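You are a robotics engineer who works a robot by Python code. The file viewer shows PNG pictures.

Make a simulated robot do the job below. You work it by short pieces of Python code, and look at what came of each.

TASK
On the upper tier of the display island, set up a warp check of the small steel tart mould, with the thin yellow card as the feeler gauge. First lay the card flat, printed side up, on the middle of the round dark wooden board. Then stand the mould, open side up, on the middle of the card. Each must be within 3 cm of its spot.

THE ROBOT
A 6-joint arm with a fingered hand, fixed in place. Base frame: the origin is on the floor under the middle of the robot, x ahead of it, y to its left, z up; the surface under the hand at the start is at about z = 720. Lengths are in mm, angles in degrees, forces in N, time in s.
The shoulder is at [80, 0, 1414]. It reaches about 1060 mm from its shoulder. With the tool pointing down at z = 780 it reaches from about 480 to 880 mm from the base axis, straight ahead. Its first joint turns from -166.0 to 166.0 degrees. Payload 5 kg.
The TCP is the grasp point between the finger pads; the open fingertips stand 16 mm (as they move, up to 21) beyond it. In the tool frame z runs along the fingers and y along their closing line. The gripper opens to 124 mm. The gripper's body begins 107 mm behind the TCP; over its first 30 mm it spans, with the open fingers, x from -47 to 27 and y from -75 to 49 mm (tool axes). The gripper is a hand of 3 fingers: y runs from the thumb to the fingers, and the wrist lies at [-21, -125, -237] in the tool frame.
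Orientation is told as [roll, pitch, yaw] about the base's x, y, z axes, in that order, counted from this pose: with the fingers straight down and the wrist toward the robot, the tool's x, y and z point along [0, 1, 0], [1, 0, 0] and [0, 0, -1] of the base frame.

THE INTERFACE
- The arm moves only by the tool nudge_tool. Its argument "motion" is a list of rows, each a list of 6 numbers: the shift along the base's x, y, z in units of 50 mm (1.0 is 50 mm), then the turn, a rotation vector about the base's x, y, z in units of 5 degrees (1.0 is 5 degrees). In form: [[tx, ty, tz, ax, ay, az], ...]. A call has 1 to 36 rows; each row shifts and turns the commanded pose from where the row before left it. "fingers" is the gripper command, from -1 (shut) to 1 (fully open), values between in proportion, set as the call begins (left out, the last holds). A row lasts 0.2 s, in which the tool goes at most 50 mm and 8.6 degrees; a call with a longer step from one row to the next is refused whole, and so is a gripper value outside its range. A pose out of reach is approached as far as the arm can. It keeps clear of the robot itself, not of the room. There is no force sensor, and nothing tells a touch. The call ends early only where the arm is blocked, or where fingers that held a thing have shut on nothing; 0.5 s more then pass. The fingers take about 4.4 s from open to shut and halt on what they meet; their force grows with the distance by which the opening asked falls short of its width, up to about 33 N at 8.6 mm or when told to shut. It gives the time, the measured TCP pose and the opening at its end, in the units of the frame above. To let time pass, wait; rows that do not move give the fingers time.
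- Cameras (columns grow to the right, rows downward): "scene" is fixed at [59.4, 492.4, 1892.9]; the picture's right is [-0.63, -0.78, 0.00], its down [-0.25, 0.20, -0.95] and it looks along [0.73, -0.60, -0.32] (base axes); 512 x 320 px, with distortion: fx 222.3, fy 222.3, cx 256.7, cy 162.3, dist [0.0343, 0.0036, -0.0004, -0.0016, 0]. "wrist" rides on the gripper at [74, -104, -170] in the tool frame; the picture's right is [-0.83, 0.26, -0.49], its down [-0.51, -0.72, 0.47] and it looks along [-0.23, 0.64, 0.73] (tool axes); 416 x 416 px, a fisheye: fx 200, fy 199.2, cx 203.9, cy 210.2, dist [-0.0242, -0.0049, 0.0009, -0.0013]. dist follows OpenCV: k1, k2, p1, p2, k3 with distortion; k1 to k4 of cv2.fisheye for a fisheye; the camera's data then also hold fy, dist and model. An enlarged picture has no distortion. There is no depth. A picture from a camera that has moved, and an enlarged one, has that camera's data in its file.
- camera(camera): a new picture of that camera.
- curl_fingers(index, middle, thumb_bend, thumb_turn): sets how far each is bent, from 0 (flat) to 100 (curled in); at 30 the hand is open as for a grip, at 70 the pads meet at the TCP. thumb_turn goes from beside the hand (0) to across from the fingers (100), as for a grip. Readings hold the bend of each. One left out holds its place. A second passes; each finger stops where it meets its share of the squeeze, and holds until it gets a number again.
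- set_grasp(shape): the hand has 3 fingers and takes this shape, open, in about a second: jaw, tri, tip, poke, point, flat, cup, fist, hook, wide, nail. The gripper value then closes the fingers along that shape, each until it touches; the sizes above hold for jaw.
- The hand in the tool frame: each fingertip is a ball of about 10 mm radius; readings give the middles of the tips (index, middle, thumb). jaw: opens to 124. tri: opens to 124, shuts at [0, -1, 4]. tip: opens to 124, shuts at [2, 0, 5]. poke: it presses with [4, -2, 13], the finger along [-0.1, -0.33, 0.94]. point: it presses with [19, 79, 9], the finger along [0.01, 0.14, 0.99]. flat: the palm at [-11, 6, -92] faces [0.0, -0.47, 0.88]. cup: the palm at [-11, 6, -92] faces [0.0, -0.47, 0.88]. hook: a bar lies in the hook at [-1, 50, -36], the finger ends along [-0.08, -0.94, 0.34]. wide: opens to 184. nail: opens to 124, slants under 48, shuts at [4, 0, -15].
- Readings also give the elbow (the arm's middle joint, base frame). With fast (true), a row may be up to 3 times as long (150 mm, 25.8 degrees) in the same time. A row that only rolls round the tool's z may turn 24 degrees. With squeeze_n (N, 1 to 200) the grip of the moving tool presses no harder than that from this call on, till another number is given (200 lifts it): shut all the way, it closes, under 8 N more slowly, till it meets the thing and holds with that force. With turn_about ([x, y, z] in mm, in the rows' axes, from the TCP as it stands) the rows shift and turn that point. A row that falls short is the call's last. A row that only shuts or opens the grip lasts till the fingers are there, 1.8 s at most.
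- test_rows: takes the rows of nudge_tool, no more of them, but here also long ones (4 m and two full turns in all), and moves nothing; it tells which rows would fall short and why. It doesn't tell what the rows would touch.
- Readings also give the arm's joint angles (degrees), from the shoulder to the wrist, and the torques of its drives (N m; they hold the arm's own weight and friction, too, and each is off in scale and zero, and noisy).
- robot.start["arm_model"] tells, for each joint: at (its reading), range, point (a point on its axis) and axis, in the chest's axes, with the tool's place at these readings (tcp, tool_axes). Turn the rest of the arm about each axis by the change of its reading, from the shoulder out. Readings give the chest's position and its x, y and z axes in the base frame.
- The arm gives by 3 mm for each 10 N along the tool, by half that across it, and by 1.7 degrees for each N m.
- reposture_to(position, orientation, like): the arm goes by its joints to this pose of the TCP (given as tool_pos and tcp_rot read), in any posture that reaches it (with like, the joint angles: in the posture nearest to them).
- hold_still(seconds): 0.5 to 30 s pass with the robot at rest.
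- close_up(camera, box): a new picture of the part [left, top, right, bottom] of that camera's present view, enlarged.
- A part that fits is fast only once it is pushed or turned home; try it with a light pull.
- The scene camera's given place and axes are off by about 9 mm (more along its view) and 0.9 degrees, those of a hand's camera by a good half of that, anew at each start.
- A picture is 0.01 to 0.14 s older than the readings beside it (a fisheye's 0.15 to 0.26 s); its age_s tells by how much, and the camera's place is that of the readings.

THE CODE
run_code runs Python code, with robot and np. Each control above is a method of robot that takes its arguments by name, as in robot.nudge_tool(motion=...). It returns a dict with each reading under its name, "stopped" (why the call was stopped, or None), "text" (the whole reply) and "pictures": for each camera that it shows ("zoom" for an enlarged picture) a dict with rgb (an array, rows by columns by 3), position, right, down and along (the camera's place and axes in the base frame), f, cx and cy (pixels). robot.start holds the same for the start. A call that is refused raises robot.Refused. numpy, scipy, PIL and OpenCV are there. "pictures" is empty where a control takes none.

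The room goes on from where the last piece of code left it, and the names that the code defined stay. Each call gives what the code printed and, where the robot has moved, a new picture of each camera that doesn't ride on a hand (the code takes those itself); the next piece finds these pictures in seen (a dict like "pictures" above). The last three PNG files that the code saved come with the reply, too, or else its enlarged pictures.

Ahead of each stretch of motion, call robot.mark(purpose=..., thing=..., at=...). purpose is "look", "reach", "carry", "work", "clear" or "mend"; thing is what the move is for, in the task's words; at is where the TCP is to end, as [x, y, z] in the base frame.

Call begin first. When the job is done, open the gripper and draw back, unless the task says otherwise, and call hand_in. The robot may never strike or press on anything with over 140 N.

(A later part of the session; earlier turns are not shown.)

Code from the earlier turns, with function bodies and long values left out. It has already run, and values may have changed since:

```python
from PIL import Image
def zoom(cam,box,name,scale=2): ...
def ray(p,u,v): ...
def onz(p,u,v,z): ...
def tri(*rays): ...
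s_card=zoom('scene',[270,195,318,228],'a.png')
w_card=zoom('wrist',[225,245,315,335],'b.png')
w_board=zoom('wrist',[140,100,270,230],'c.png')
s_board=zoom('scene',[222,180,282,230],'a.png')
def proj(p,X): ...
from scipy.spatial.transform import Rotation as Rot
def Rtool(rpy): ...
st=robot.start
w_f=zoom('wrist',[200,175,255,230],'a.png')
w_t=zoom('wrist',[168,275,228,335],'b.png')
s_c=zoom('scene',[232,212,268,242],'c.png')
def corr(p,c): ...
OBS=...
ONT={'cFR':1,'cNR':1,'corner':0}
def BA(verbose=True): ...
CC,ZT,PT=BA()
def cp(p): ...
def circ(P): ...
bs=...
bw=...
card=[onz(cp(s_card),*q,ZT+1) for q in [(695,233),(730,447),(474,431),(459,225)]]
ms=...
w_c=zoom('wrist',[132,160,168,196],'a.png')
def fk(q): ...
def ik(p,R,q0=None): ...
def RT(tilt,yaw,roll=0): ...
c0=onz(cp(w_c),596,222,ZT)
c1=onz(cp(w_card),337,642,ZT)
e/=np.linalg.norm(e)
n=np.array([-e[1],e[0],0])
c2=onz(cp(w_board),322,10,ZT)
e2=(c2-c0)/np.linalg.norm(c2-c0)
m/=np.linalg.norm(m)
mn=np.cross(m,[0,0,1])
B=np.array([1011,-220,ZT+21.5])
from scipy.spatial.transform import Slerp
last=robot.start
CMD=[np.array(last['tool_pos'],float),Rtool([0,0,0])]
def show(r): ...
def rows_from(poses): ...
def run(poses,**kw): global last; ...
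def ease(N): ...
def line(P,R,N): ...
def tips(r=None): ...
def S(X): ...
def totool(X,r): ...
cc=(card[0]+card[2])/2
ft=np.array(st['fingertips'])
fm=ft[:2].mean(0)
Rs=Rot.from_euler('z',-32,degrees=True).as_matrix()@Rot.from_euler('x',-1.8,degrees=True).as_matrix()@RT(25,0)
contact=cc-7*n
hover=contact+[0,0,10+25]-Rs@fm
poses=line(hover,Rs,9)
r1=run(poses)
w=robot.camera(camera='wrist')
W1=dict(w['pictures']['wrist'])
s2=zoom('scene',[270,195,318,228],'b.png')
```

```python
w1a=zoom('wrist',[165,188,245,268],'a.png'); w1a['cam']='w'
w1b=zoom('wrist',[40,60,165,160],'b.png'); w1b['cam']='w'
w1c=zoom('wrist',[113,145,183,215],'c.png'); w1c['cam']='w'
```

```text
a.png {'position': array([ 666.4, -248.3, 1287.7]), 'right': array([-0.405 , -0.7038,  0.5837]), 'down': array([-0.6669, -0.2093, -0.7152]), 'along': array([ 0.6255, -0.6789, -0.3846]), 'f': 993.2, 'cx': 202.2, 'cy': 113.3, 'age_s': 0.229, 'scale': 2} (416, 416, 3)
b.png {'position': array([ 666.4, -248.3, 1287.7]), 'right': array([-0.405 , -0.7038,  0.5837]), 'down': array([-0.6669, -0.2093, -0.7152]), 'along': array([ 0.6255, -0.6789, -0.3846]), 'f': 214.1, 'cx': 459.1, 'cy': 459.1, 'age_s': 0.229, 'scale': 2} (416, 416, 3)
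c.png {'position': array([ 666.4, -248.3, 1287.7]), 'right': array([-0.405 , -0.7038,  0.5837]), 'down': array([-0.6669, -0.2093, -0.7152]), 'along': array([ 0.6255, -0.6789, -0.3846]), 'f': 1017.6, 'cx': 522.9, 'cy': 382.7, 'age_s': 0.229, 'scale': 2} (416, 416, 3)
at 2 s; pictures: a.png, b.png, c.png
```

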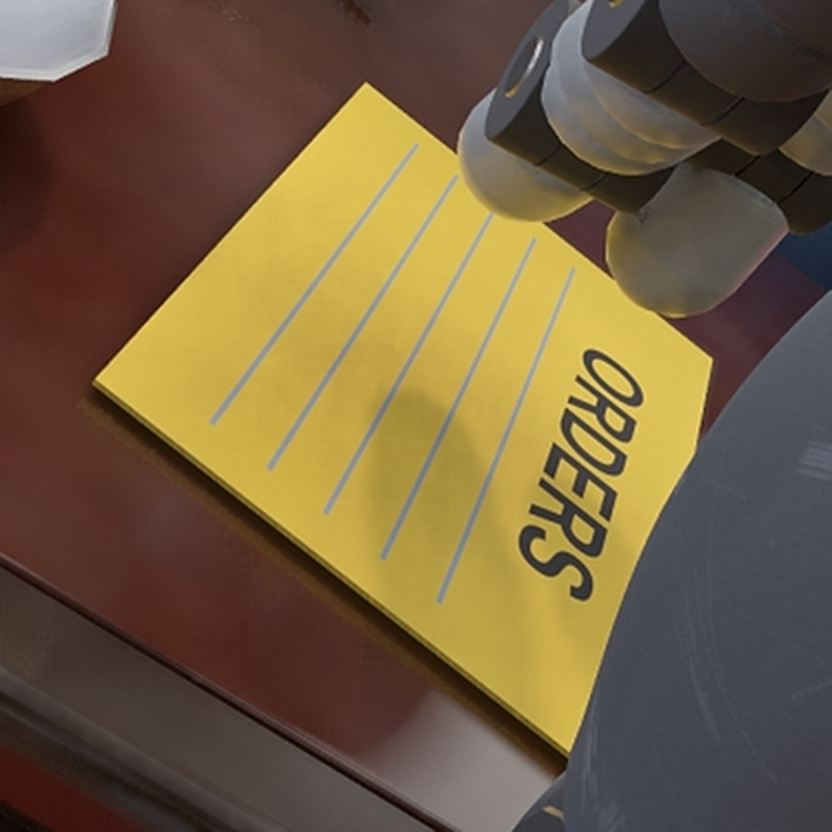

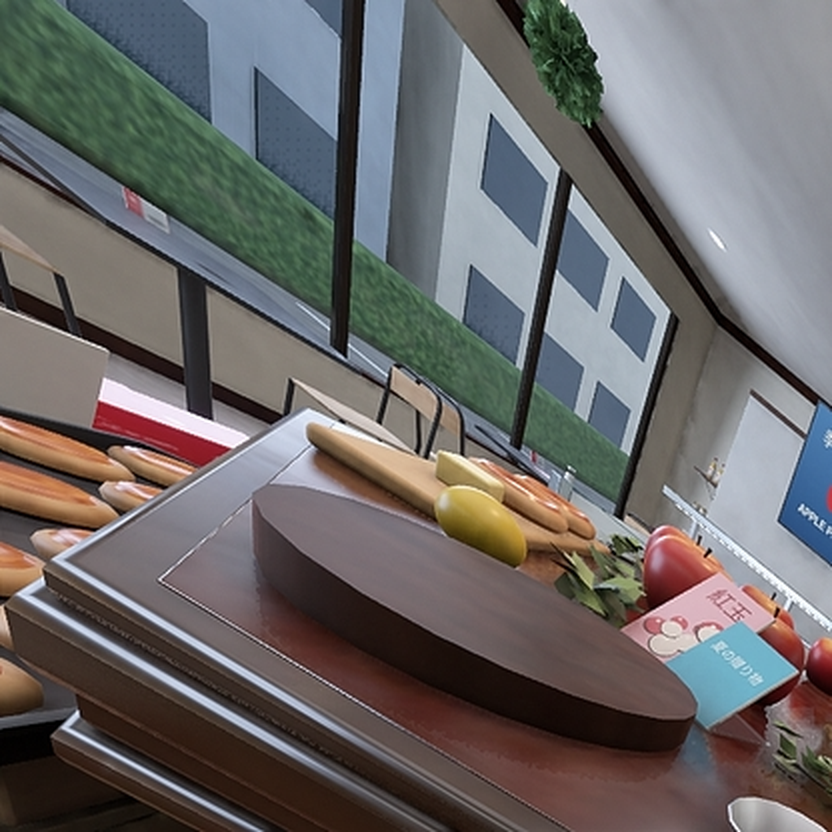

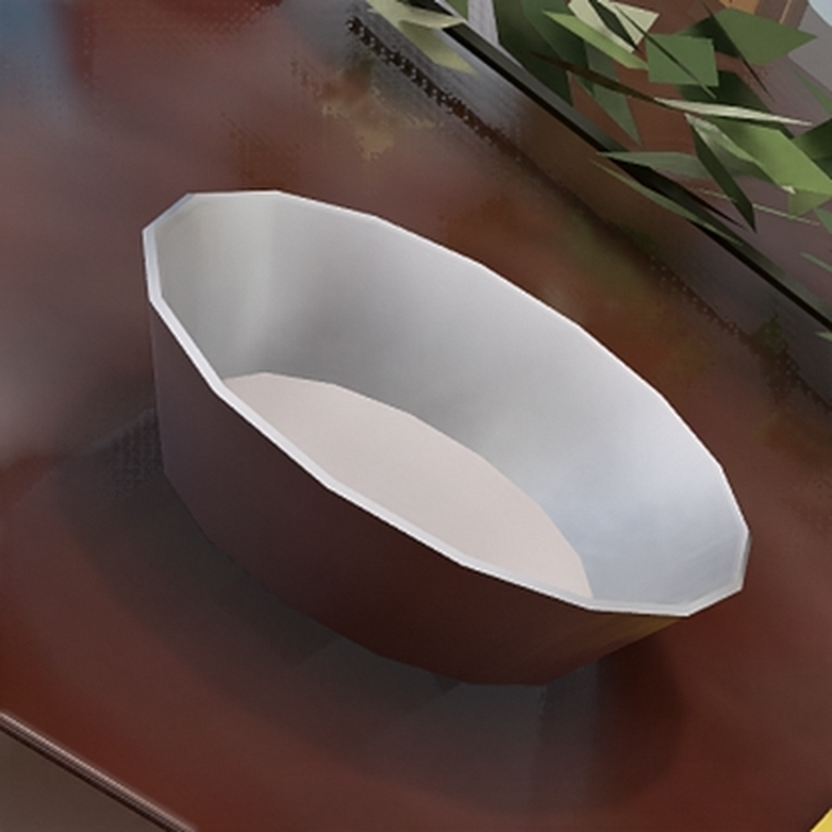

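```python
OBS+=[('cFR',w1a,(713,359),3),('cFL',w1a,(366,82),3),('cNL',w1a,(94,380),3),('cFL',s2,(459,220),2),('cNL',s2,(474,430),2),
('corner',w1b,(159,581),4),('pinkTL',w1b,(721,572),1.5),('pinkTR',w1b,(775,618),1.5),('blueTL',w1b,(741,622),1.5),('blueTR',w1b,(798,671),1.5),('blueTR',s_board,(664,149),1.5),('lemon',w1b,(481,527),4),
('l1n',w1a,(212,424),4),('l1n',s2,(517,418),3),('l1f',w1a,(417,145),4),('l1f',s2,(502,234),3)]
ONT.update({'cFL':1.2,'cNL':1.2,'cFR':1.2,'cNR':1.2,'l1n':1.2,'l1f':1.2})
CC,ZT,PT=BA()
card=[PT[k] for k in ('cFR','cNR','cNL','cFL')]; print([np.linalg.norm(card[i]-card[i-1]).round(1) for i in range(4)], np.mean(card,0))
mw=[(143,232),(188,193),(277,191),(377,216),(482,263),(580,324),(662,394),(722,467),(750,535),(743,589),(690,615),(592,610),(465,566),(330,490),(216,394),(150,301)]
for h in (17,19,21,23): print('mould',h,circ([onz(cp(s_card),*q,ZT+h) for q in ms]),circ([onz(cp(w1c),*q,ZT+h) for q in mw]))
print('bottom',circ([onz(cp(w1c),*q,ZT) for q in [(163,470),(205,537),(283,602),(376,655),(468,682),(543,685)]]))
b1=[(253,497),(270,485),(320,488),(400,513),(560,589),(640,641),(690,690),(697,712),(660,721),(600,709),(500,674),(400,622),(300,555)]
for h in (19,21,23,25):
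    print(h,circ([onz(cp(s_board),*q,ZT+h) for q in bs]),circ([onz(cp(w_board),*q,ZT+h) for q in bw]),circ([onz(cp(w1b),*q,ZT+h) for q in b1]))
c0=PT['corner'].copy(); c1=onz(cp(w_card),337,642,ZT); e=(c1-c0);e[2]=0;e/=np.linalg.norm(e); n=np.array([-e[1],e[0],0]); print(n)
print([S(onz(cp(w1a),*q,ZT)) for q in [(0,556),(440,830)]],[S(x) for x in card],tips(),[S(x) for x in tips()])
```

```text
scene [-1.71  0.4  -7.46 -0.05 -0.42 -0.38] wrist [-2.11 -2.43 -3.02 -0.04 -0.22  0.09] z 1170.4 +- 1.3 cost 9.363726351835878
blueTL [1122.9 -331.2 1241.4] [3.2 1.9 1.6]
blueTR [1058.8 -368.4 1241.7] [3.  2.1 1.6]
cFL [ 898.4 -463.5 1171.6] [2.2 2.6 1.3]
cFR [ 844.6 -517.5 1171.6] [1.7 2.8 1.3]
cNL [ 808.1 -372.9 1171.6] [1.5 1.7 1.3]
cNR [ 754.7 -427.7 1171.6] [1.1 2.  1.3]
corner [ 929.  -140.1 1170.4] [1.5 1.2 1.3]
cut [1204.4  -90.2 1172.6] [5.8 2.5 3.6]
l1f [ 883.3 -467.4 1171.6] [2.2 2.7 1.3]
l1n [ 804.4 -388.2 1171.6] [1.5 1.9 1.3]
lemon [1152.7 -174.1 1193. ] [3.3 1.7 2.1]
pinkBL [1165.1 -258.2 1175.5] [4.1 2.2 2.4]
pinkTL [1208.6 -316.5 1257.1] [4.2 2.2 2. ]
pinkTR [1146.3 -358.  1258.1] [3.5 2.1 1.7]
[]
[np.float64(76.2), np.float64(127.0), np.float64(76.5), np.float64(127.9)] [ 826.47172667 -445.39315943 1171.62051671]
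mould 17 (array([ 873.9, -350.8]), np.float64(37.6), np.float64(0.4)) (array([ 876.1, -350.7]), np.float64(39.6), np.float64(0.57))
mould 19 (array([ 871.6, -348.4]), np.float64(37.5), np.float64(0.4)) (array([ 872. , -348.6]), np.float64(38.8), np.float64(0.56))
mould 21 (array([ 869.2, -346. ]), np.float64(37.4), np.float64(0.39)) (array([ 867.9, -346.5]), np.float64(38.0), np.float64(0.55))
mould 23 (array([ 866.9, -343.6]), np.float64(37.3), np.float64(0.39)) (array([ 863.8, -344.4]), np.float64(37.2), np.float64(0.54))
bottom (array([ 869.1, -347.1]), np.float64(27.6), np.float64(0.13))
19 (array([1014. , -223.9]), np.float64(84.8), np.float64(0.86)) (array([1014.7, -219. ]), np.float64(84.3), np.float64(1.09)) (array([1023.7, -220.6]), np.float64(93.1), np.float64(4.65))
21 (array([1011.2, -221.8]), np.float64(84.5), np.float64(0.86)) (array([1011.9, -218.7]), np.float64(83.7), np.float64(1.08)) (array([1016.5, -221. ]), np.float64(91.2), np.float64(4.56))
23 (array([1008.5, -219.8]), np.float64(84.3), np.float64(0.86)) (array([1009.1, -218.3]), np.float64(83.0), np.float64(1.08)) (array([1009.4, -221.5]), np.float64(89.4), np.float64(4.46))
25 (array([1005.8, -217.7]), np.float64(84.0), np.float64(0.86)) (array([1006.3, -218. ]), np.float64(82.4), np.float64(1.07)) (array([1002.2, -222. ]), np.float64(87.5), np.float64(4.37))
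[ 0.82401739 -0.56656451  0.        ]
[np.float64(-1.7790199784623073), np.float64(-2.8647806303252574)] [np.float64(144.22317960395637), np.float64(19.345768444780408), np.float64(32.267988168620846), np.float64(158.0177543178716)] [[ 828.24245464 -429.24681171 1206.38610067]
 [ 816.0077586  -451.44821281 1206.3874751 ]
 [ 711.5171901  -369.3813177  1147.97141721]] [np.float64(80.77483569607753), np.float64(83.2717593394363), np.float64(-49.326476222013476)]
at 2 s; pictures: none, as the robot has not moved
```

```python
p0=CMD[0].copy()
r2=run([(p0-[0,0,d],Rs) for d in (8,16,22,25,27)])
print(tips())
w2a=zoom('wrist',[165,170,245,250],'a.png'); w2a['cam']='w'
```

```text
{'t': 3.8, 'tool_pos': [766.5, -403.0, 1154.0], 'tcp_rot': [-2.1, -25.2, -31.0], 'opening': 123.7, 'bend': [30.0, 30.0, 30.0, 97.0], 'fingertips': [[8.8, 70.8, 3.8], [-16.5, 71.7, 5.1], [-0.3, -72.5, 2.0]], 'joint angles': [31.5, 36.6, 0.0, 94.6, -1.4, -69.0, -1.0], 'joint torques': [-0.37, 27.28, 3.08, 8.64, 0.0, 1.84, 0.34], 'stopped': None}
cmd [ 767.  -403.7 1152.9] err [-0.5  0.7  1.1] [-0.2  -0.13  0.11]
[[ 827.37283607 -429.47906017 1180.41736553]
 [ 815.16040032 -451.69266511 1180.46393406]
 [ 710.80313064 -369.96919911 1121.3325095 ]]
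a.png {'position': array([ 665.7, -249.4, 1261.5]), 'right': array([-0.406 , -0.7025,  0.5845]), 'down': array([-0.6647, -0.2119, -0.7163]), 'along': array([ 0.6272, -0.6793, -0.3811]), 'f': 1006.1, 'cx': 202.1, 'cy': 208.9, 'age_s': 0.246, 'scale': 2} (416, 416, 3)
at 4 s; pictures: scene, a.png
```

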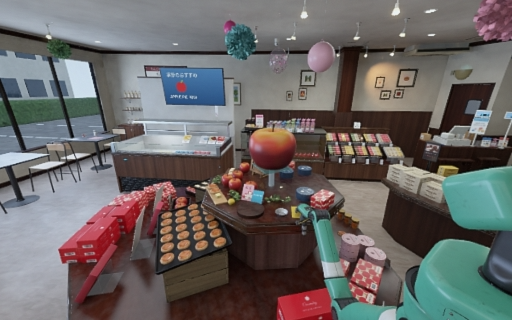

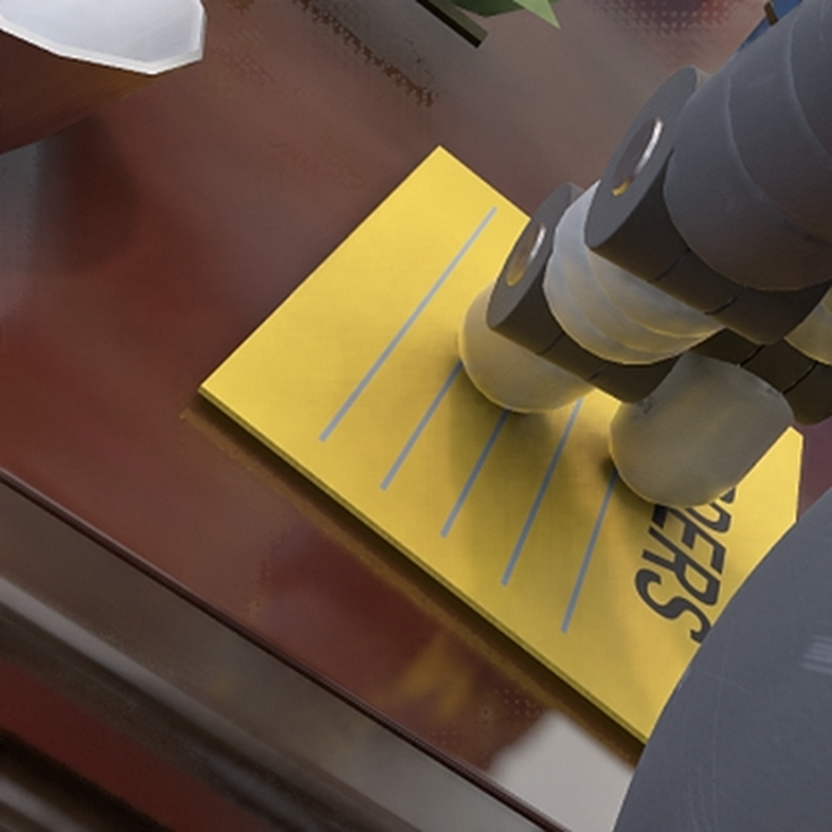

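```python
OBS+=[('cFR',w2a,(803,436),3),('cFL',w2a,(440,146),3),('cNL',w2a,(200,386),3),('l1n',w2a,(321,440),4),('l1f',w2a,(494,208),4)]
CC,ZT,PT=BA()
for i in range(4):
    r=robot.camera(camera='wrist'); print(r.get('joint torques'),r.get('tool_pos'),r.get('t'))
```

```text
scene [-0.33  1.13 -2.69 -0.03 -0.43 -0.17] wrist [-1.54 -1.4  -2.98  0.18 -0.33  0.3 ] z 1172.0 +- 1.2 cost 21.568292017954317
blueTL [1120.7 -330.3 1243. ] [3.1 2.  1.6]
blueTR [1057.3 -367.6 1242.8] [3.  2.1 1.6]
cFL [ 896.6 -460.3 1173.3] [2.1 2.4 1.2]
cFR [ 843.  -513.7 1173.2] [1.6 2.6 1.2]
cNL [ 807.5 -371.2 1173.2] [1.5 1.7 1.2]
cNR [ 753.9 -424.9 1173.2] [1.1 1.9 1.2]
corner [ 928.5 -139.9 1172. ] [1.5 1.2 1.2]
cut [1201.7  -90.1 1175.7] [5.6 2.5 3.4]
l1f [ 881.6 -464.2 1173.2] [2.1 2.6 1.2]
l1n [ 803.6 -386.2 1173.2] [1.6 1.9 1.2]
lemon [1150.5 -173.8 1195.5] [3.2 1.8 2. ]
pinkBL [1162.7 -257.4 1177.9] [4.  2.2 2.3]
pinkTL [1205.8 -315.6 1259. ] [4.2 2.3 2. ]
pinkTR [1143.8 -357.  1259.6] [3.4 2.1 1.6]
[('cFL', 'w', [-1.7, -0.6]), ('cNL', 'w', [-0.9, -3.3]), ('l1n', 'w', [-0.8, -2.2]), ('cFR', 'w', [1.6, 1.3]), ('cFL', 'w', [0.8, 1.6])]
None None None
None None None
None None None
None None None
at 4 s; pictures: none, as the robot has not moved
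```

```python
OBS=OBS[:-5]; CC,ZT,PT=BA(False)
p0=CMD[0].copy()
robot.mark(purpose='work',thing='thin yellow card',at=(p0-80*n-[0,0,1.5]).round(0).tolist())
r3=run([(p0-[0,0,1.5]-d*n,Rs) for d in (0,4,12,21,28)])
print(tips())
w3a=zoom('wrist',[165,170,245,250],'a.png'); w3a['cam']='w'
```

```text
{'t': 5.1, 'tool_pos': [744.5, -388.0, 1153.6], 'tcp_rot': [-2.1, -25.6, -31.0], 'opening': 122.9, 'bend': [30.0, 30.0, 30.0, 97.0], 'fingertips': [[8.9, 70.4, 3.7], [-16.3, 71.7, 5.1], [-0.3, -72.5, 2.0]], 'joint angles': [31.3, 33.3, 0.0, 100.6, -1.6, -71.2, -0.9], 'joint torques': [-0.11, 24.31, 2.96, 7.03, 0.01, 0.96, 0.29], 'stopped': None}
cmd [ 743.9 -387.9 1151.4] err [ 0.6 -0.1  2.2] [-0.4  -0.47  0.11]
[[ 804.92186993 -414.08723241 1180.39018362]
 [ 793.10629493 -436.42698534 1180.52294901]
 [ 688.99996904 -355.08747155 1120.48124346]]
a.png {'position': array([ 642.3, -234.1, 1260. ]), 'right': array([-0.4089, -0.7007,  0.5847]), 'down': array([-0.6613, -0.214 , -0.7189]), 'along': array([ 0.6289, -0.6806, -0.3758]), 'f': 1006.1, 'cx': 202.1, 'cy': 208.9, 'age_s': 0.224, 'scale': 2} (416, 416, 3)
at 5 s; pictures: scene, a.png
```

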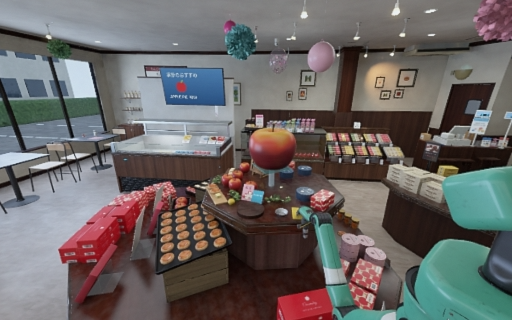

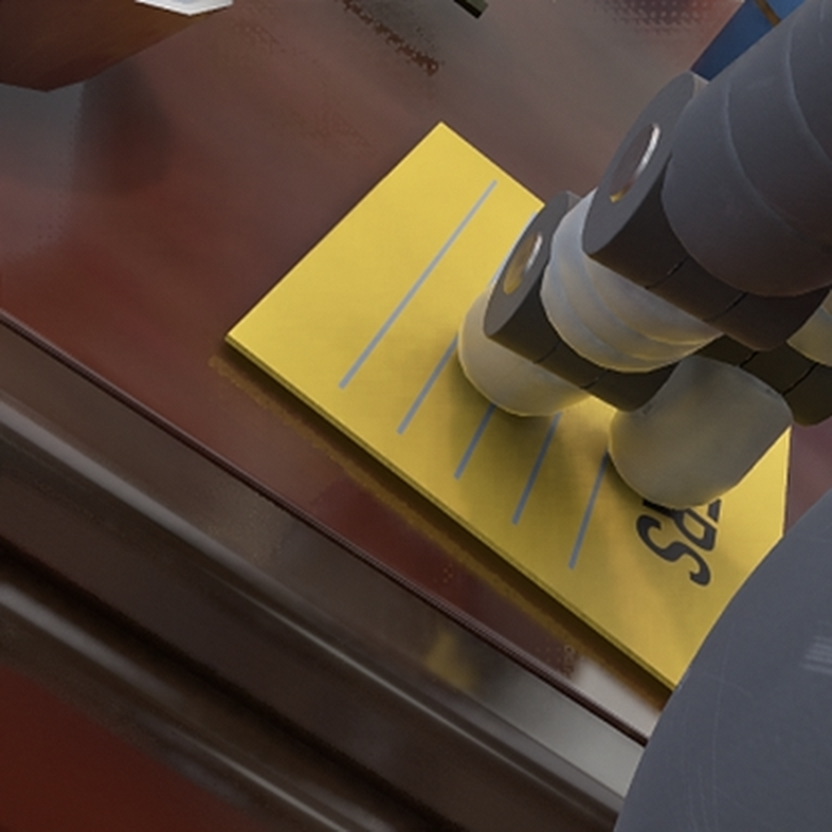

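```python
for p,qs in [(w1a,[(366,82),(94,380),(212,424),(441,603)]),(w2a,[(440,146),(200,386),(321,440),(565,632)]),(w3a,[(442,123),(226,335),(342,387),(572,568)])]:
    X=[onz(cp(p),*q,1171.0) for q in qs]
    print([(S(x).round(1),((x-c0)@e).round(1)) for x in X])
print([S(onz(cp(w2a),*q,1170)) for q in [(0,470),(560,830)]],[S(onz(cp(w3a),*q,1170)) for q in [(0,312),(640,738)]])
print([S(x) for x in tips(r2)],[S(x) for x in tips()])
s3=zoom('scene',[270,195,318,228],'b.png'); s3['cam']='s'
w3b=zoom('wrist',[180,195,220,235],'c.png'); w3b['cam']='w'
```

```text
[(np.float64(160.7), np.float64(284.2)), (np.float64(33.0), np.float64(260.4)), (np.float64(38.6), np.float64(275.2)), (np.float64(32.4), np.float64(308.4))]
[(np.float64(163.1), np.float64(282.7)), (np.float64(35.6), np.float64(259.1)), (np.float64(41.2), np.float64(274.1)), (np.float64(34.9), np.float64(307.9))]
[(np.float64(149.4), np.float64(283.3)), (np.float64(22.3), np.float64(260.4)), (np.float64(28.7), np.float64(275.7)), (np.float64(22.4), np.float64(309.5))]
[np.float64(0.413588146042963), np.float64(0.1590417181093929)] [np.float64(-1.9740464061547047), np.float64(-2.915295986649213)]
[np.float64(80.18983860671497), np.float64(82.71201937166181), np.float64(-49.58180088798455)] [np.float64(52.96938878062535), np.float64(55.89006067894205), np.float64(-75.9794438408403)]
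b.png {'position': array([  59.4,  492.4, 1892.9]), 'right': array([-0.6316, -0.7753,  0.    ]), 'down': array([-0.2484,  0.2024, -0.9473]), 'along': array([ 0.7344, -0.5983, -0.3205]), 'f': 2160.6, 'cx': -106.2, 'cy': -317.0, 'age_s': 0.025, 'scale': 2} (320, 512, 3)
c.png {'position': array([ 642.3, -234.1, 1260. ]), 'right': array([-0.4089, -0.7007,  0.5847]), 'down': array([-0.6613, -0.214 , -0.7189]), 'along': array([ 0.6289, -0.6806, -0.3758]), 'f': 1551.9, 'cx': 238.5, 'cy': 169.9, 'age_s': 0.224, 'scale': 2} (416, 416, 3)
at 5 s; pictures: b.png, c.png
```

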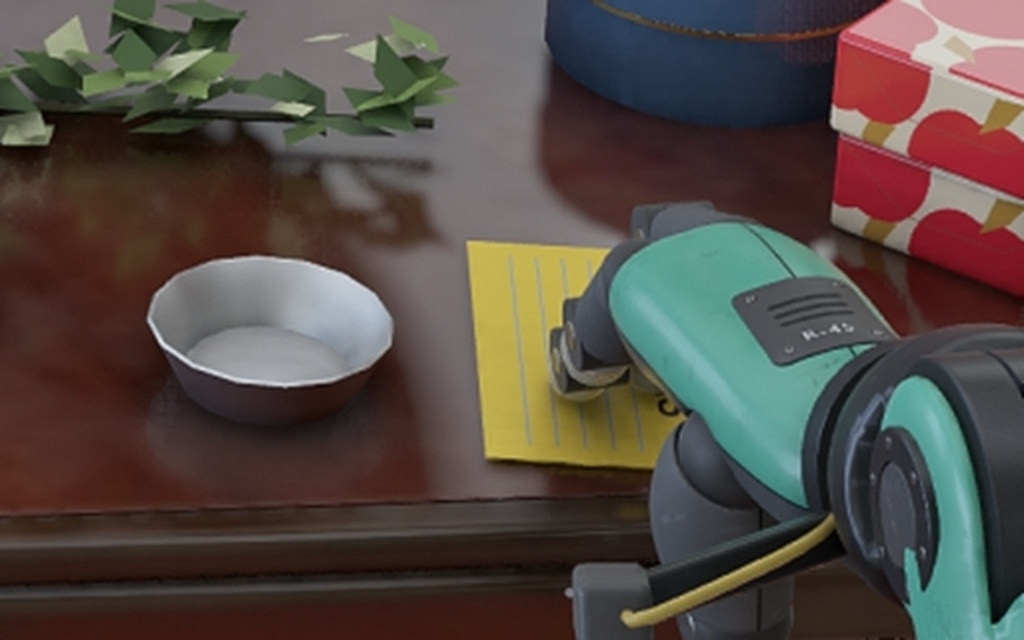

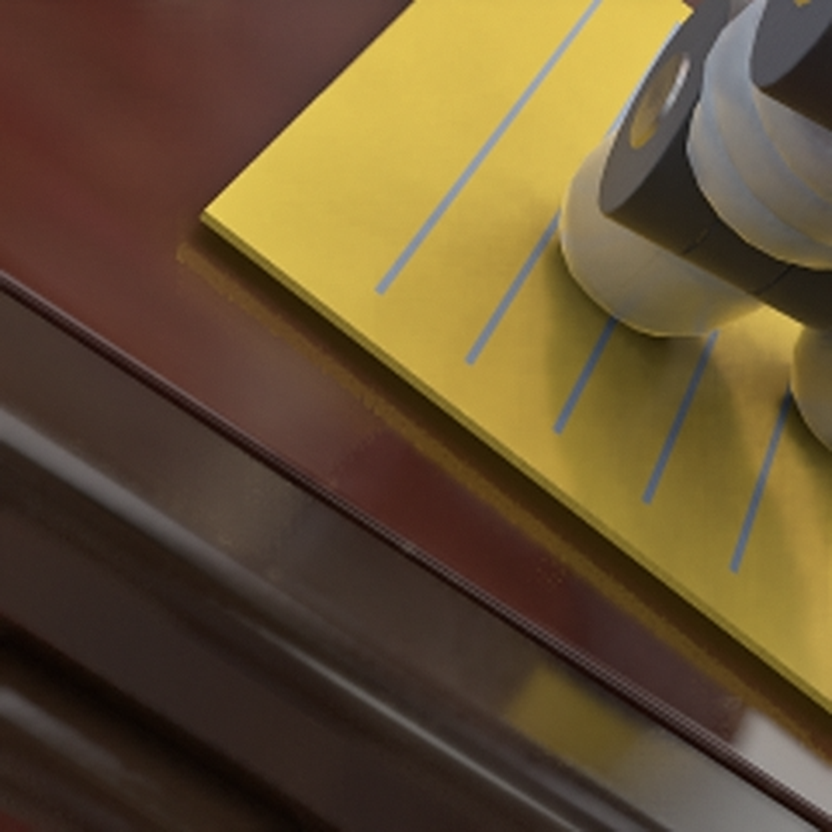

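```python
p0=CMD[0].copy()
r4=run([(p0-[0,0,2.0]-d*n,Rs) for d in (0,3,13,25,34)])
print(tips(),[S(x) for x in tips()])
w4a=zoom('wrist',[165,170,245,250],'a.png'); w4a['cam']='w'
```

```text
{'t': 6.4, 'tool_pos': [714.8, -368.1, 1151.8], 'tcp_rot': [-2.0, -25.7, -31.1], 'opening': 123.4, 'bend': [30.0, 30.0, 30.0, 97.0], 'fingertips': [[8.2, 71.9, 3.5], [-15.6, 71.9, 5.3], [-0.3, -72.5, 2.0]], 'joint angles': [31.1, 29.3, 0.0, 107.6, -1.7, -74.1, -0.9], 'joint torques': [-0.14, 21.95, 2.8, 5.89, 0.0, 0.43, 0.29], 'stopped': None}
cmd [ 715.9 -368.6 1149.4] err [-1.1  0.5  2.4] [-0.38 -0.6   0.05]
[[ 775.85037138 -395.49997302 1179.5703733 ]
 [ 763.89147408 -416.1374027  1178.6978645 ]
 [ 659.40910867 -335.11773809 1118.56809429]] [np.float64(18.483086958755404), np.float64(20.321182855360846), np.float64(-111.67696957081468)]
a.png {'position': array([ 612.1, -214.6, 1259. ]), 'right': array([-0.4129, -0.699 ,  0.5839]), 'down': array([-0.6587, -0.2136, -0.7215]), 'along': array([ 0.6291, -0.6825, -0.3723]), 'f': 1006.1, 'cx': 202.1, 'cy': 208.9, 'age_s': 0.242, 'scale': 2} (416, 416, 3)
at 6 s; pictures: scene, a.png
```

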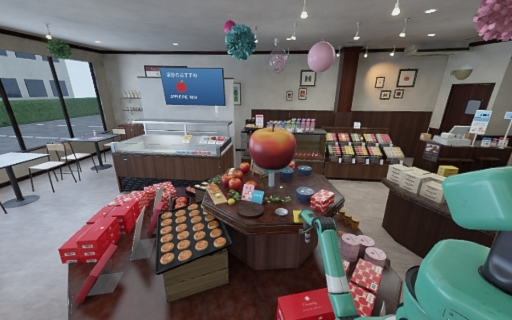

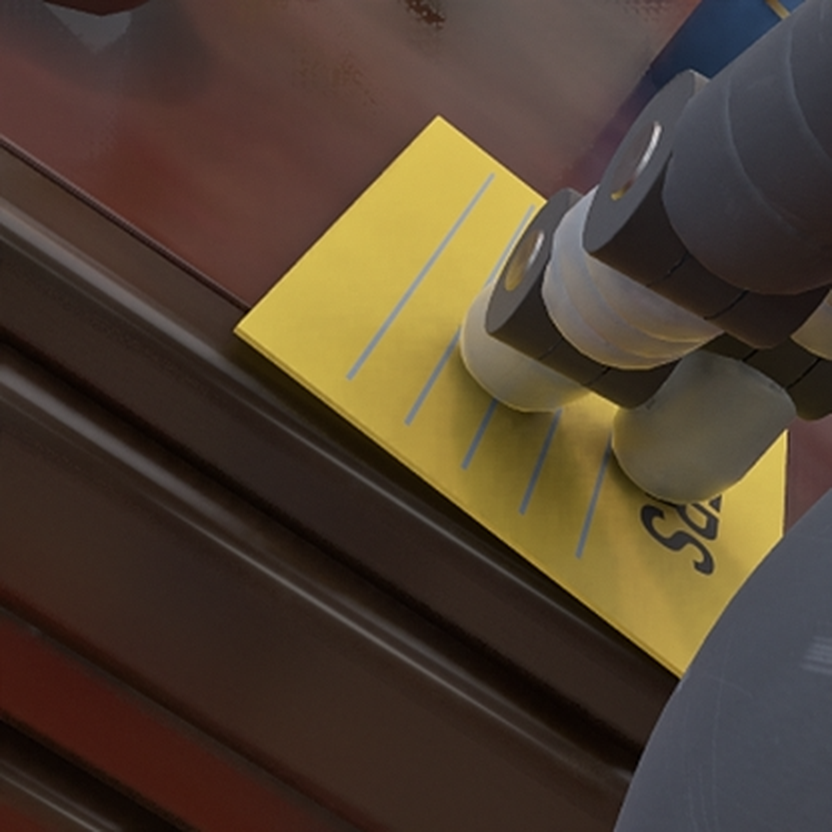

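```python
X=[onz(cp(w4a),*q,1170.5) for q in [(439,116),(235,329),(349,378),(580,557)]]
print([(S(x).round(1),((x-c0)@e).round(1)) for x in X],[S(onz(cp(w4a),*q,1169)) for q in [(0,143),(247,308)]])
p0=CMD[0].copy()
robot.mark(purpose='work',thing='thin yellow card',at=(p0-32*n).round(0).tolist())
r5=run([(p0-d*n,Rs) for d in (7,17,26,32)])
print(tips(),[S(x) for x in tips()])
w5a=zoom('wrist',[165,170,245,250],'a.png'); w5a['cam']='w'
s5=zoom('scene',[270,197,318,230],'b.png'); s5['cam']='s'
```

```text
[(np.float64(119.6), np.float64(284.6)), (np.float64(-9.6), np.float64(262.7)), (np.float64(-2.7), np.float64(277.9)), (np.float64(-8.6), np.float64(312.3))] [np.float64(0.8026628459546333), np.float64(1.263789883389683)]
{'t': 7.6, 'tool_pos': [689.8, -350.8, 1154.0], 'tcp_rot': [-2.2, -26.0, -31.1], 'opening': 122.4, 'bend': [30.0, 30.0, 30.0, 97.0], 'fingertips': [[8.2, 71.9, 3.5], [-16.0, 70.6, 4.9], [-0.3, -72.5, 2.0]], 'joint angles': [30.9, 26.1, 0.0, 113.5, -1.8, -76.7, -0.9], 'joint torques': [0.18, 19.67, 3.05, 6.11, -0.11, 0.23, 0.28], 'stopped': None}
cmd [ 689.5 -350.5 1149.4] err [ 0.3 -0.3  4.6] [-0.69 -0.77 -0.03]
[[ 750.72880716 -378.14212423 1182.09250257]
 [ 737.38607829 -398.39741801 1181.10020207]
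 [ 634.55478404 -317.913718   1120.43217956]] [np.float64(-12.051859870893932), np.float64(-11.570569891364157), np.float64(-141.90455245556973)]
a.png {'position': array([ 586.9, -196.7, 1258.4]), 'right': array([-0.4117, -0.6976,  0.5863]), 'down': array([-0.6583, -0.2172, -0.7208]), 'along': array([ 0.6302, -0.6827, -0.3698]), 'f': 1006.1, 'cx': 202.1, 'cy': 208.9, 'age_s': 0.226, 'scale': 2} (416, 416, 3)
b.png {'position': array([  59.4,  492.4, 1892.9]), 'right': array([-0.6316, -0.7753,  0.    ]), 'down': array([-0.2484,  0.2024, -0.9473]), 'along': array([ 0.7344, -0.5983, -0.3205]), 'f': 2160.6, 'cx': -106.2, 'cy': -336.4, 'age_s': 0.027, 'scale': 2} (320, 512, 3)
at 8 s; pictures: scene, a.png, b.png
```

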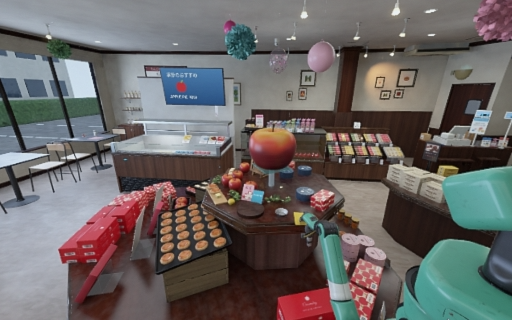

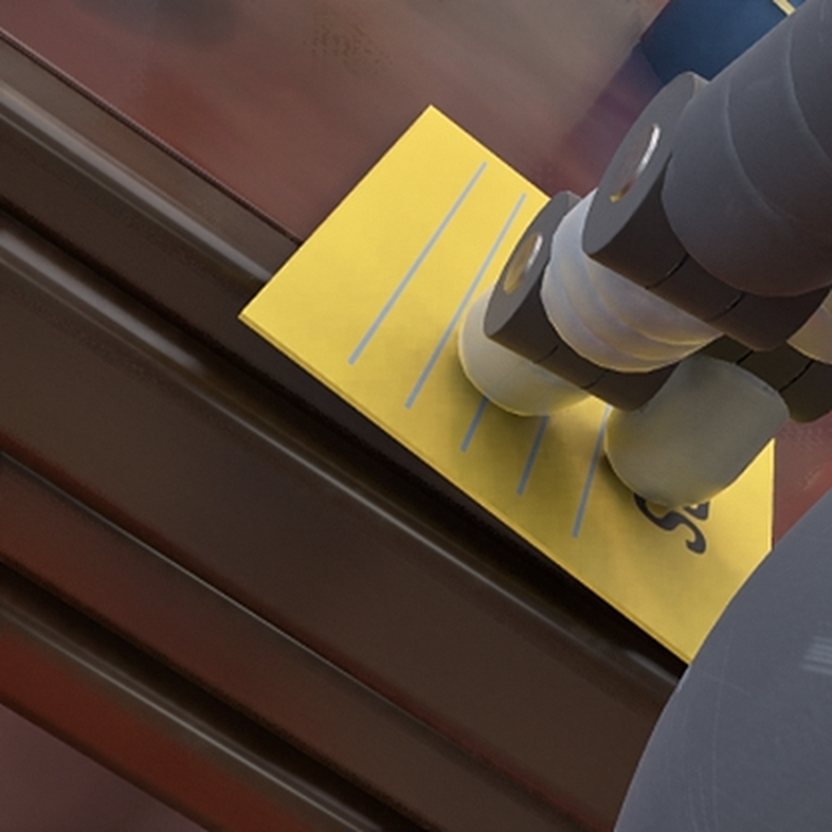

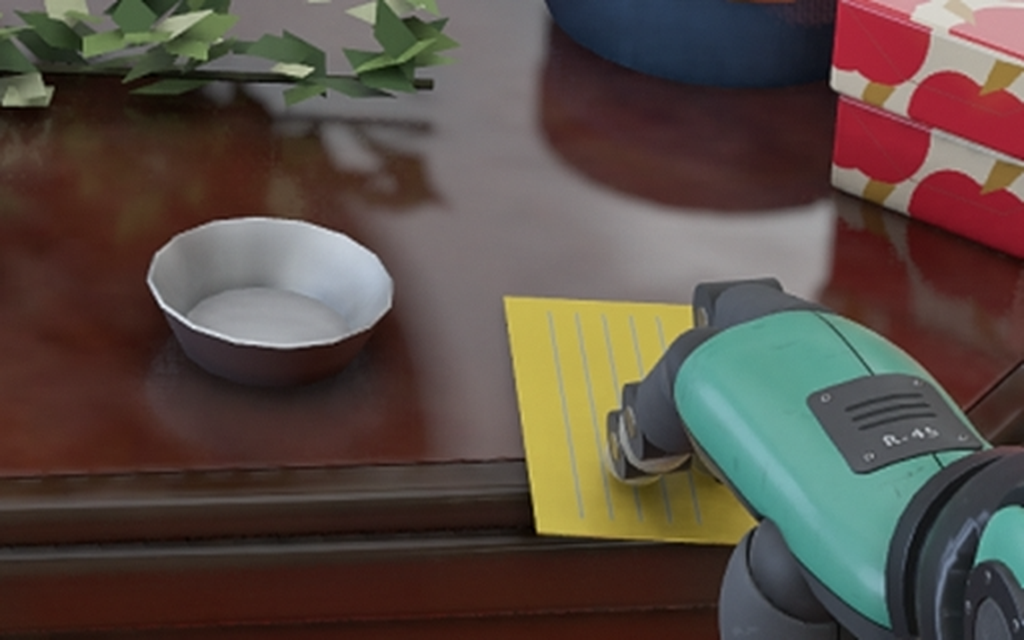

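```python
def T(X): return (np.array(X)-c0)@e
def ST(s,t,z): return np.array([*(c0+s*n+t*e)[:2],z])
for z in (1170.5,1171.6):
    X=[onz(cp(w5a),*q,z) for q in [(431,105),(240,315),(351,363),(575,536)]]
    print([(S(x).round(1),T(x).round(1)) for x in X],[S(onz(cp(w5a),*q,z-1.5)) for q in [(0,29),(300,240)]])
X=[onz(cp(s5),*q,1171.6) for q in [(503,296),(537,533),(740,543),(693,304)]]
print([(S(x).round(1),T(x).round(1)) for x in X],[S(onz(cp(s5),*q,1170.1)) for q in [(0,476),(522,459)]])
for yaw in (-31,-32,-32.5,-33,-34.5):
    q=np.array(r5['joint angles'])
    out=[]
    for tilt in (25,45,60,70,80,90):
        q,er=ik(ST(-41,306,1171),RT(tilt,yaw),q); out.append(q[4:].round(0).tolist())
    print(yaw,q[:4].round(1),out,fk(q)[2][3].round(0))
```

```text
[(np.float64(92.7), np.float64(282.0)), (np.float64(-36.2), np.float64(262.1)), (np.float64(-29.1), np.float64(277.1)), (np.float64(-34.6), np.float64(311.2))] [np.float64(1.629872799634394), np.float64(0.6601397920682783)]
[(np.float64(88.5), np.float64(281.5)), (np.float64(-38.9), np.float64(261.7)), (np.float64(-31.9), np.float64(276.6)), (np.float64(-37.2), np.float64(310.2))] [np.float64(-1.431147388557431), np.float64(-2.3891623468599046)]
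[(np.float64(86.0), np.float64(281.8)), (np.float64(-40.1), np.float64(262.4)), (np.float64(-48.7), np.float64(319.1)), (np.float64(77.5), np.float64(340.1))] [np.float64(0.6616493403329536), np.float64(-0.8520551528076327)]
-31 [31.8 13.3  0.  87.1] [[1.0, -77.0, -1.0], [1.0, -49.0, -1.0], [2.0, -25.0, -2.0], [6.0, -8.0, -6.0], [-5.0, 9.0, 5.0], [-1.0, 27.0, 2.0]] [ 194.  -71. 1019.]
-32 [31.3 13.2  0.  87.2] [[-1.0, -77.0, 0.0], [-1.0, -49.0, 1.0], [-2.0, -25.0, 1.0], [-5.0, -8.0, 5.0], [4.0, 9.0, -4.0], [1.0, 27.0, -1.0]] [ 194.  -69. 1019.]
-32.5 [31.1 13.2  0.  87.2] [[-1.0, -77.0, 1.0], [-2.0, -49.0, 1.0], [-3.0, -25.0, 3.0], [-10.0, -8.0, 10.0], [8.0, 9.0, -8.0], [2.0, 27.0, -3.0]] [ 194.  -69. 1019.]
-33 [30.9 13.2  0.  87.2] [[-2.0, -77.0, 1.0], [-3.0, -49.0, 2.0], [-5.0, -25.0, 5.0], [-15.0, -8.0, 14.0], [12.0, 10.0, -13.0], [4.0, 27.0, -5.0]] [ 194.  -68. 1019.]
-34.5 [30.2 13.1  0.  87.3] [[-4.0, -77.0, 3.0], [-6.0, -49.0, 4.0], [-11.0, -25.0, 9.0], [-29.0, -9.0, 28.0], [23.0, 10.0, -25.0], [8.0, 27.0, -9.0]] [ 195.  -67. 1019.]
at 8 s; pictures: none, as the robot has not moved
```

```python
def yaw_inplane(P):
    d=np.array(P[:2])-[80,0]; return np.degrees(np.arctan2(d[1],d[0])-np.arcsin(21.4/np.linalg.norm(d)))
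for r in (r1,r3,r5):
    P,Rr,_=fk(np.array(r['joint angles'])); print((P-r['tool_pos']).round(1),np.degrees(Rot.from_matrix(Rr@Rtool(r['tcp_rot']).T).as_rotvec()).round(2))
pin=ST(-39.5,311,1171.3); yw=yaw_inplane(pin); Rp=RT(85,yw); fwd=np.array([np.cos(np.radians(yw)),np.sin(np.radians(yw)),0])
pre=pin-18*fwd; print(pin,yw,pre)
p0=CMD[0].copy()
lift=[(p0+[0,0,6],Rs),(p0+[0,0,14],Rs)]
sv=list(CMD); CMD[0]=lift[-1][0]
sw=line(pre,Rp,17)
sw=[(np.array([P[0],P[1],lift[-1][0][2]+(pre[2]-lift[-1][0][2])*min(1,(i+1)/4)]),Q) for i,(P,Q) in enumerate(sw)]
CMD[0]=sv[0]
q=np.array(last['joint angles'])
for P,Q in sw:
    q,er=ik(P,Q,q); print(q.round(1),round(er,1),S(P).round(1),P[2].round(1))
print(robot.test_rows(motion=rows_from(lift+sw))['text'])
```

```text
[-0.3  0.4 -0.3] [-0.05  0.16 -0.06]
[-0.4 -0.3  1.2] [-0.1  -0.04 -0.09]
[-0.2  0.3 -0.7] [0.07 0.09 0.19]
[ 720.2596886  -374.01010294 1171.3       ] -31.945316258045526 [ 704.98572612 -364.48612948 1171.3       ]
[ 30.9  26.6   0.  114.3  -1.8 -76.8  -0.7] 0.0 -77.4 1165.4
[ 31.   25.2   0.  115.   -1.7 -73.5  -0.6] 0.0 -76.5 1167.3
[ 31.   23.5   0.  115.8  -1.7 -69.5  -0.5] 0.0 -75.5 1169.3
[ 31.1  21.6   0.  116.4  -1.6 -64.7  -0.4] 0.0 -74.3 1171.3
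[ 31.2  19.4   0.  116.6  -1.5 -59.   -0.3] 0.0 -73.0 1171.3
[ 31.3  17.3   0.  116.5  -1.4 -52.6  -0.2] 0.0 -71.5 1171.3
[ 3.130e+01  1.520e+01  0.000e+00  1.159e+02 -1.300e+00 -4.570e+01
 -1.000e-01] 0.0 -70.1 1171.3
[ 31.4  13.3   0.  115.   -1.3 -38.5   0. ] 0.0 -68.6 1171.3
[ 31.5  11.7   0.  113.5  -1.2 -31.    0.2] 0.0 -67.1 1171.3
[ 31.6  10.4   0.  111.7  -1.2 -23.5   0.3] 0.0 -65.5 1171.3
[ 31.7   9.5   0.  109.5  -1.3 -16.2   0.6] 0.0 -64.1 1171.3
[ 31.7   9.    0.  107.   -1.6  -9.1   1. ] 0.0 -62.7 1171.3
[ 31.8   8.8   0.  104.4  -3.8  -2.4   3.4] 0.0 -61.4 1171.3
[ 31.8   8.8   0.  101.7   1.6   3.6  -1.8] 0.0 -60.2 1171.3
[31.9  9.1  0.  99.2  0.3  9.  -0.5] 0.0 -59.1 1171.3
[31.9  9.5  0.  96.9  0.1 13.6 -0.2] 0.0 -58.2 1171.3
[31.9  9.8  0.  95.   0.  17.2  0. ] 0.0 -57.5 1171.3
every row is in reach
fingertips at the last pose, as now bent (base frame): [[717.0, -363.0, 1243.0], [705.0, -383.0, 1243.0], [701.0, -362.0, 1100.0]]
at 8 s; pictures: scene
```

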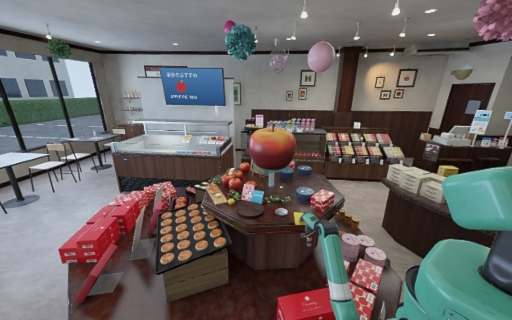

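```python
sb=zoom('scene',[265,230,409,320],'a.png'); sb['cam']='s'
wb=zoom('wrist',[140,310,290,415],'b.png'); wb['cam']='w'
W0=dict(w_card); W0.update(f=200.0,cx=203.9,cy=210.2,fy=199.2,dist=W1['dist'],model='fisheye',scale=2)
S0=dict(s_card); S0.update(f=222.3,cx=256.7,cy=162.3,scale=1)
print(tri(ray(cp(W0),213,694),ray(cp(S0),306.5,296)))
```

```text
a.png {'position': array([  59.4,  492.4, 1892.9]), 'right': array([-0.6316, -0.7753,  0.    ]), 'down': array([-0.2484,  0.2024, -0.9473]), 'along': array([ 0.7344, -0.5983, -0.3205]), 'f': 803.6, 'cx': -30.1, 'cy': -240.7, 'age_s': 0.027, 'scale': 2} (320, 512, 3)
b.png {'position': array([ 586.9, -196.7, 1258.4]), 'right': array([-0.4117, -0.6976,  0.5863]), 'down': array([-0.6583, -0.2172, -0.7208]), 'along': array([ 0.6302, -0.6827, -0.3698]), 'f': 97.0, 'cx': 207.8, 'cy': 207.8, 'age_s': 0.226, 'scale': 2} (416, 416, 3)
(array([ 551.78877798, -223.79574119,  904.11932044]), [np.float64(0.2705981145715763), np.float64(0.2705981145717483)])
at 8 s; pictures: a.png, b.png
```

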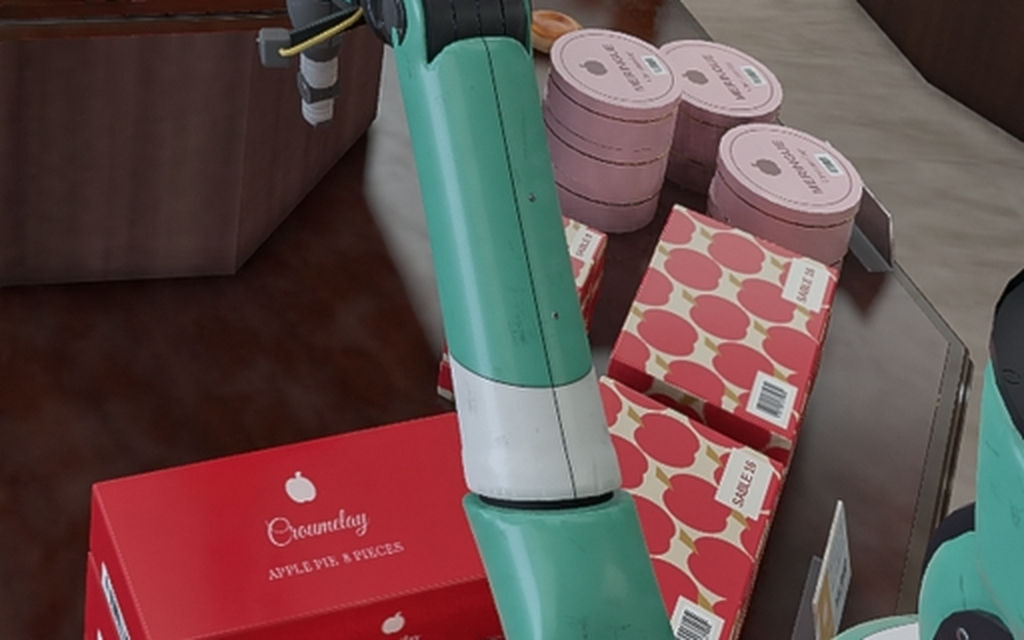

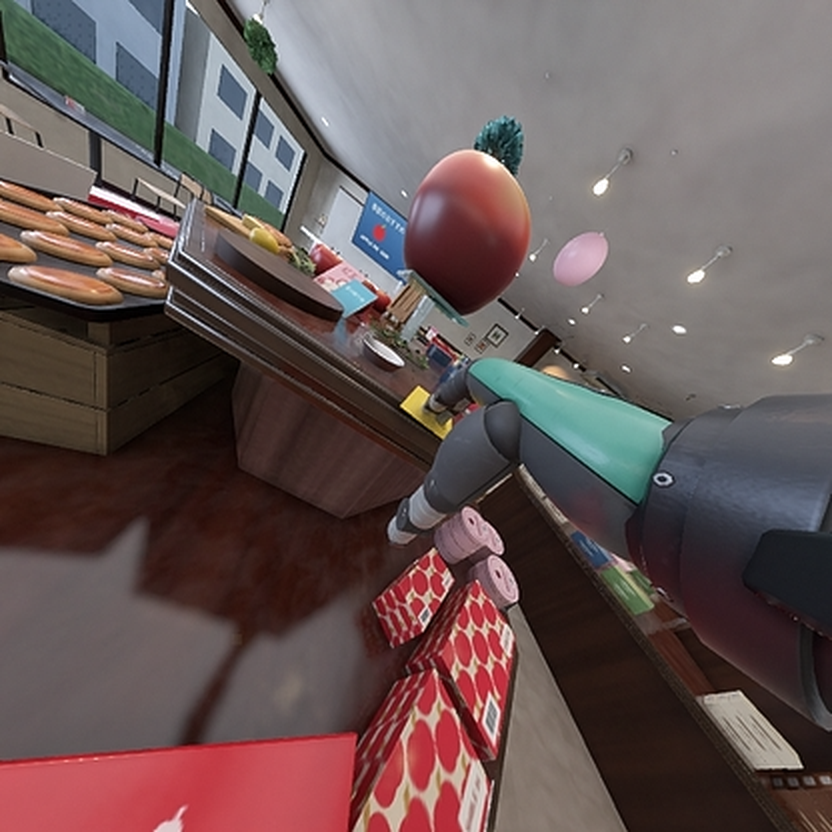

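```python
np.set_printoptions(suppress=True)
robot.mark(purpose='reach',thing='thin yellow card',at=pin.round(0).tolist())
run(lift)
r6=run(sw,fingers=-0.68)
print(tips(),[S(x) for x in tips()])
w6a=zoom('wrist',[150,190,260,300],'a.png'); w6a['cam']='w'
s6=zoom('scene',[280,203,328,236],'b.png'); s6['cam']='s'
```

```text
{'t': 8.4, 'tool_pos': [688.8, -350.7, 1165.5], 'tcp_rot': [-2.1, -24.9, -31.1], 'opening': 122.6, 'bend': [32.0, 31.0, 30.0, 97.0], 'fingertips': [[8.2, 65.4, 6.4], [-16.1, 70.5, 5.1], [-0.3, -72.5, 2.0]], 'joint angles': [30.9, 27.7, 0.0, 113.7, -1.8, -79.3, -0.9], 'joint torques': [0.13, 24.54, 2.95, 7.75, 0.09, 2.02, 0.28], 'stopped': None}
cmd [ 689.5 -350.5 1163.4] err [-0.7 -0.2  2.1] [-0.04  0.13  0.01]
{'t': 12.2, 'tool_pos': [704.4, -363.7, 1172.2], 'tcp_rot': [0.8, -85.2, -32.8], 'opening': 19.9, 'bend': [64.0, 64.0, 64.0, 100.0], 'fingertips': [[8.2, 18.2, 4.8], [-15.4, 19.5, 4.6], [0.1, -19.8, 3.0]], 'joint angles': [32.0, 9.8, 0.0, 95.2, 0.3, 17.1, -0.2], 'joint torques': [0.34, 19.15, 2.94, 10.48, 0.09, 1.9, 0.37], 'stopped': None}
cmd [ 705.  -364.5 1171.3] err [-0.6  0.8  0.9] [-0.05 -0.21 -0.06]
[[ 714.08228716 -360.10570456 1189.94413581]
 [ 701.4976389  -380.07233736 1191.22873799]
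 [ 705.59562859 -364.30174295 1152.21854916]] [np.float64(-52.468024842808774), np.float64(-51.525608320521656), np.float64(-57.08385264788559)]
a.png {'position': array([ 591.5, -208.6, 1083.1]), 'right': array([-0.8373, -0.4555,  0.3024]), 'down': array([ 0.0767, -0.6454, -0.76  ]), 'along': array([ 0.5414, -0.6131,  0.5753]), 'f': 678.4, 'cx': 203.5, 'cy': 72.6, 'age_s': 0.23, 'scale': 2} (416, 416, 3)
b.png {'position': array([  59.4,  492.4, 1892.9]), 'right': array([-0.6316, -0.7753,  0.    ]), 'down': array([-0.2484,  0.2024, -0.9473]), 'along': array([ 0.7344, -0.5983, -0.3205]), 'f': 2160.6, 'cx': -202.7, 'cy': -394.1, 'age_s': 0.031, 'scale': 2} (320, 512, 3)
at 12 s; pictures: scene, a.png, b.png
```

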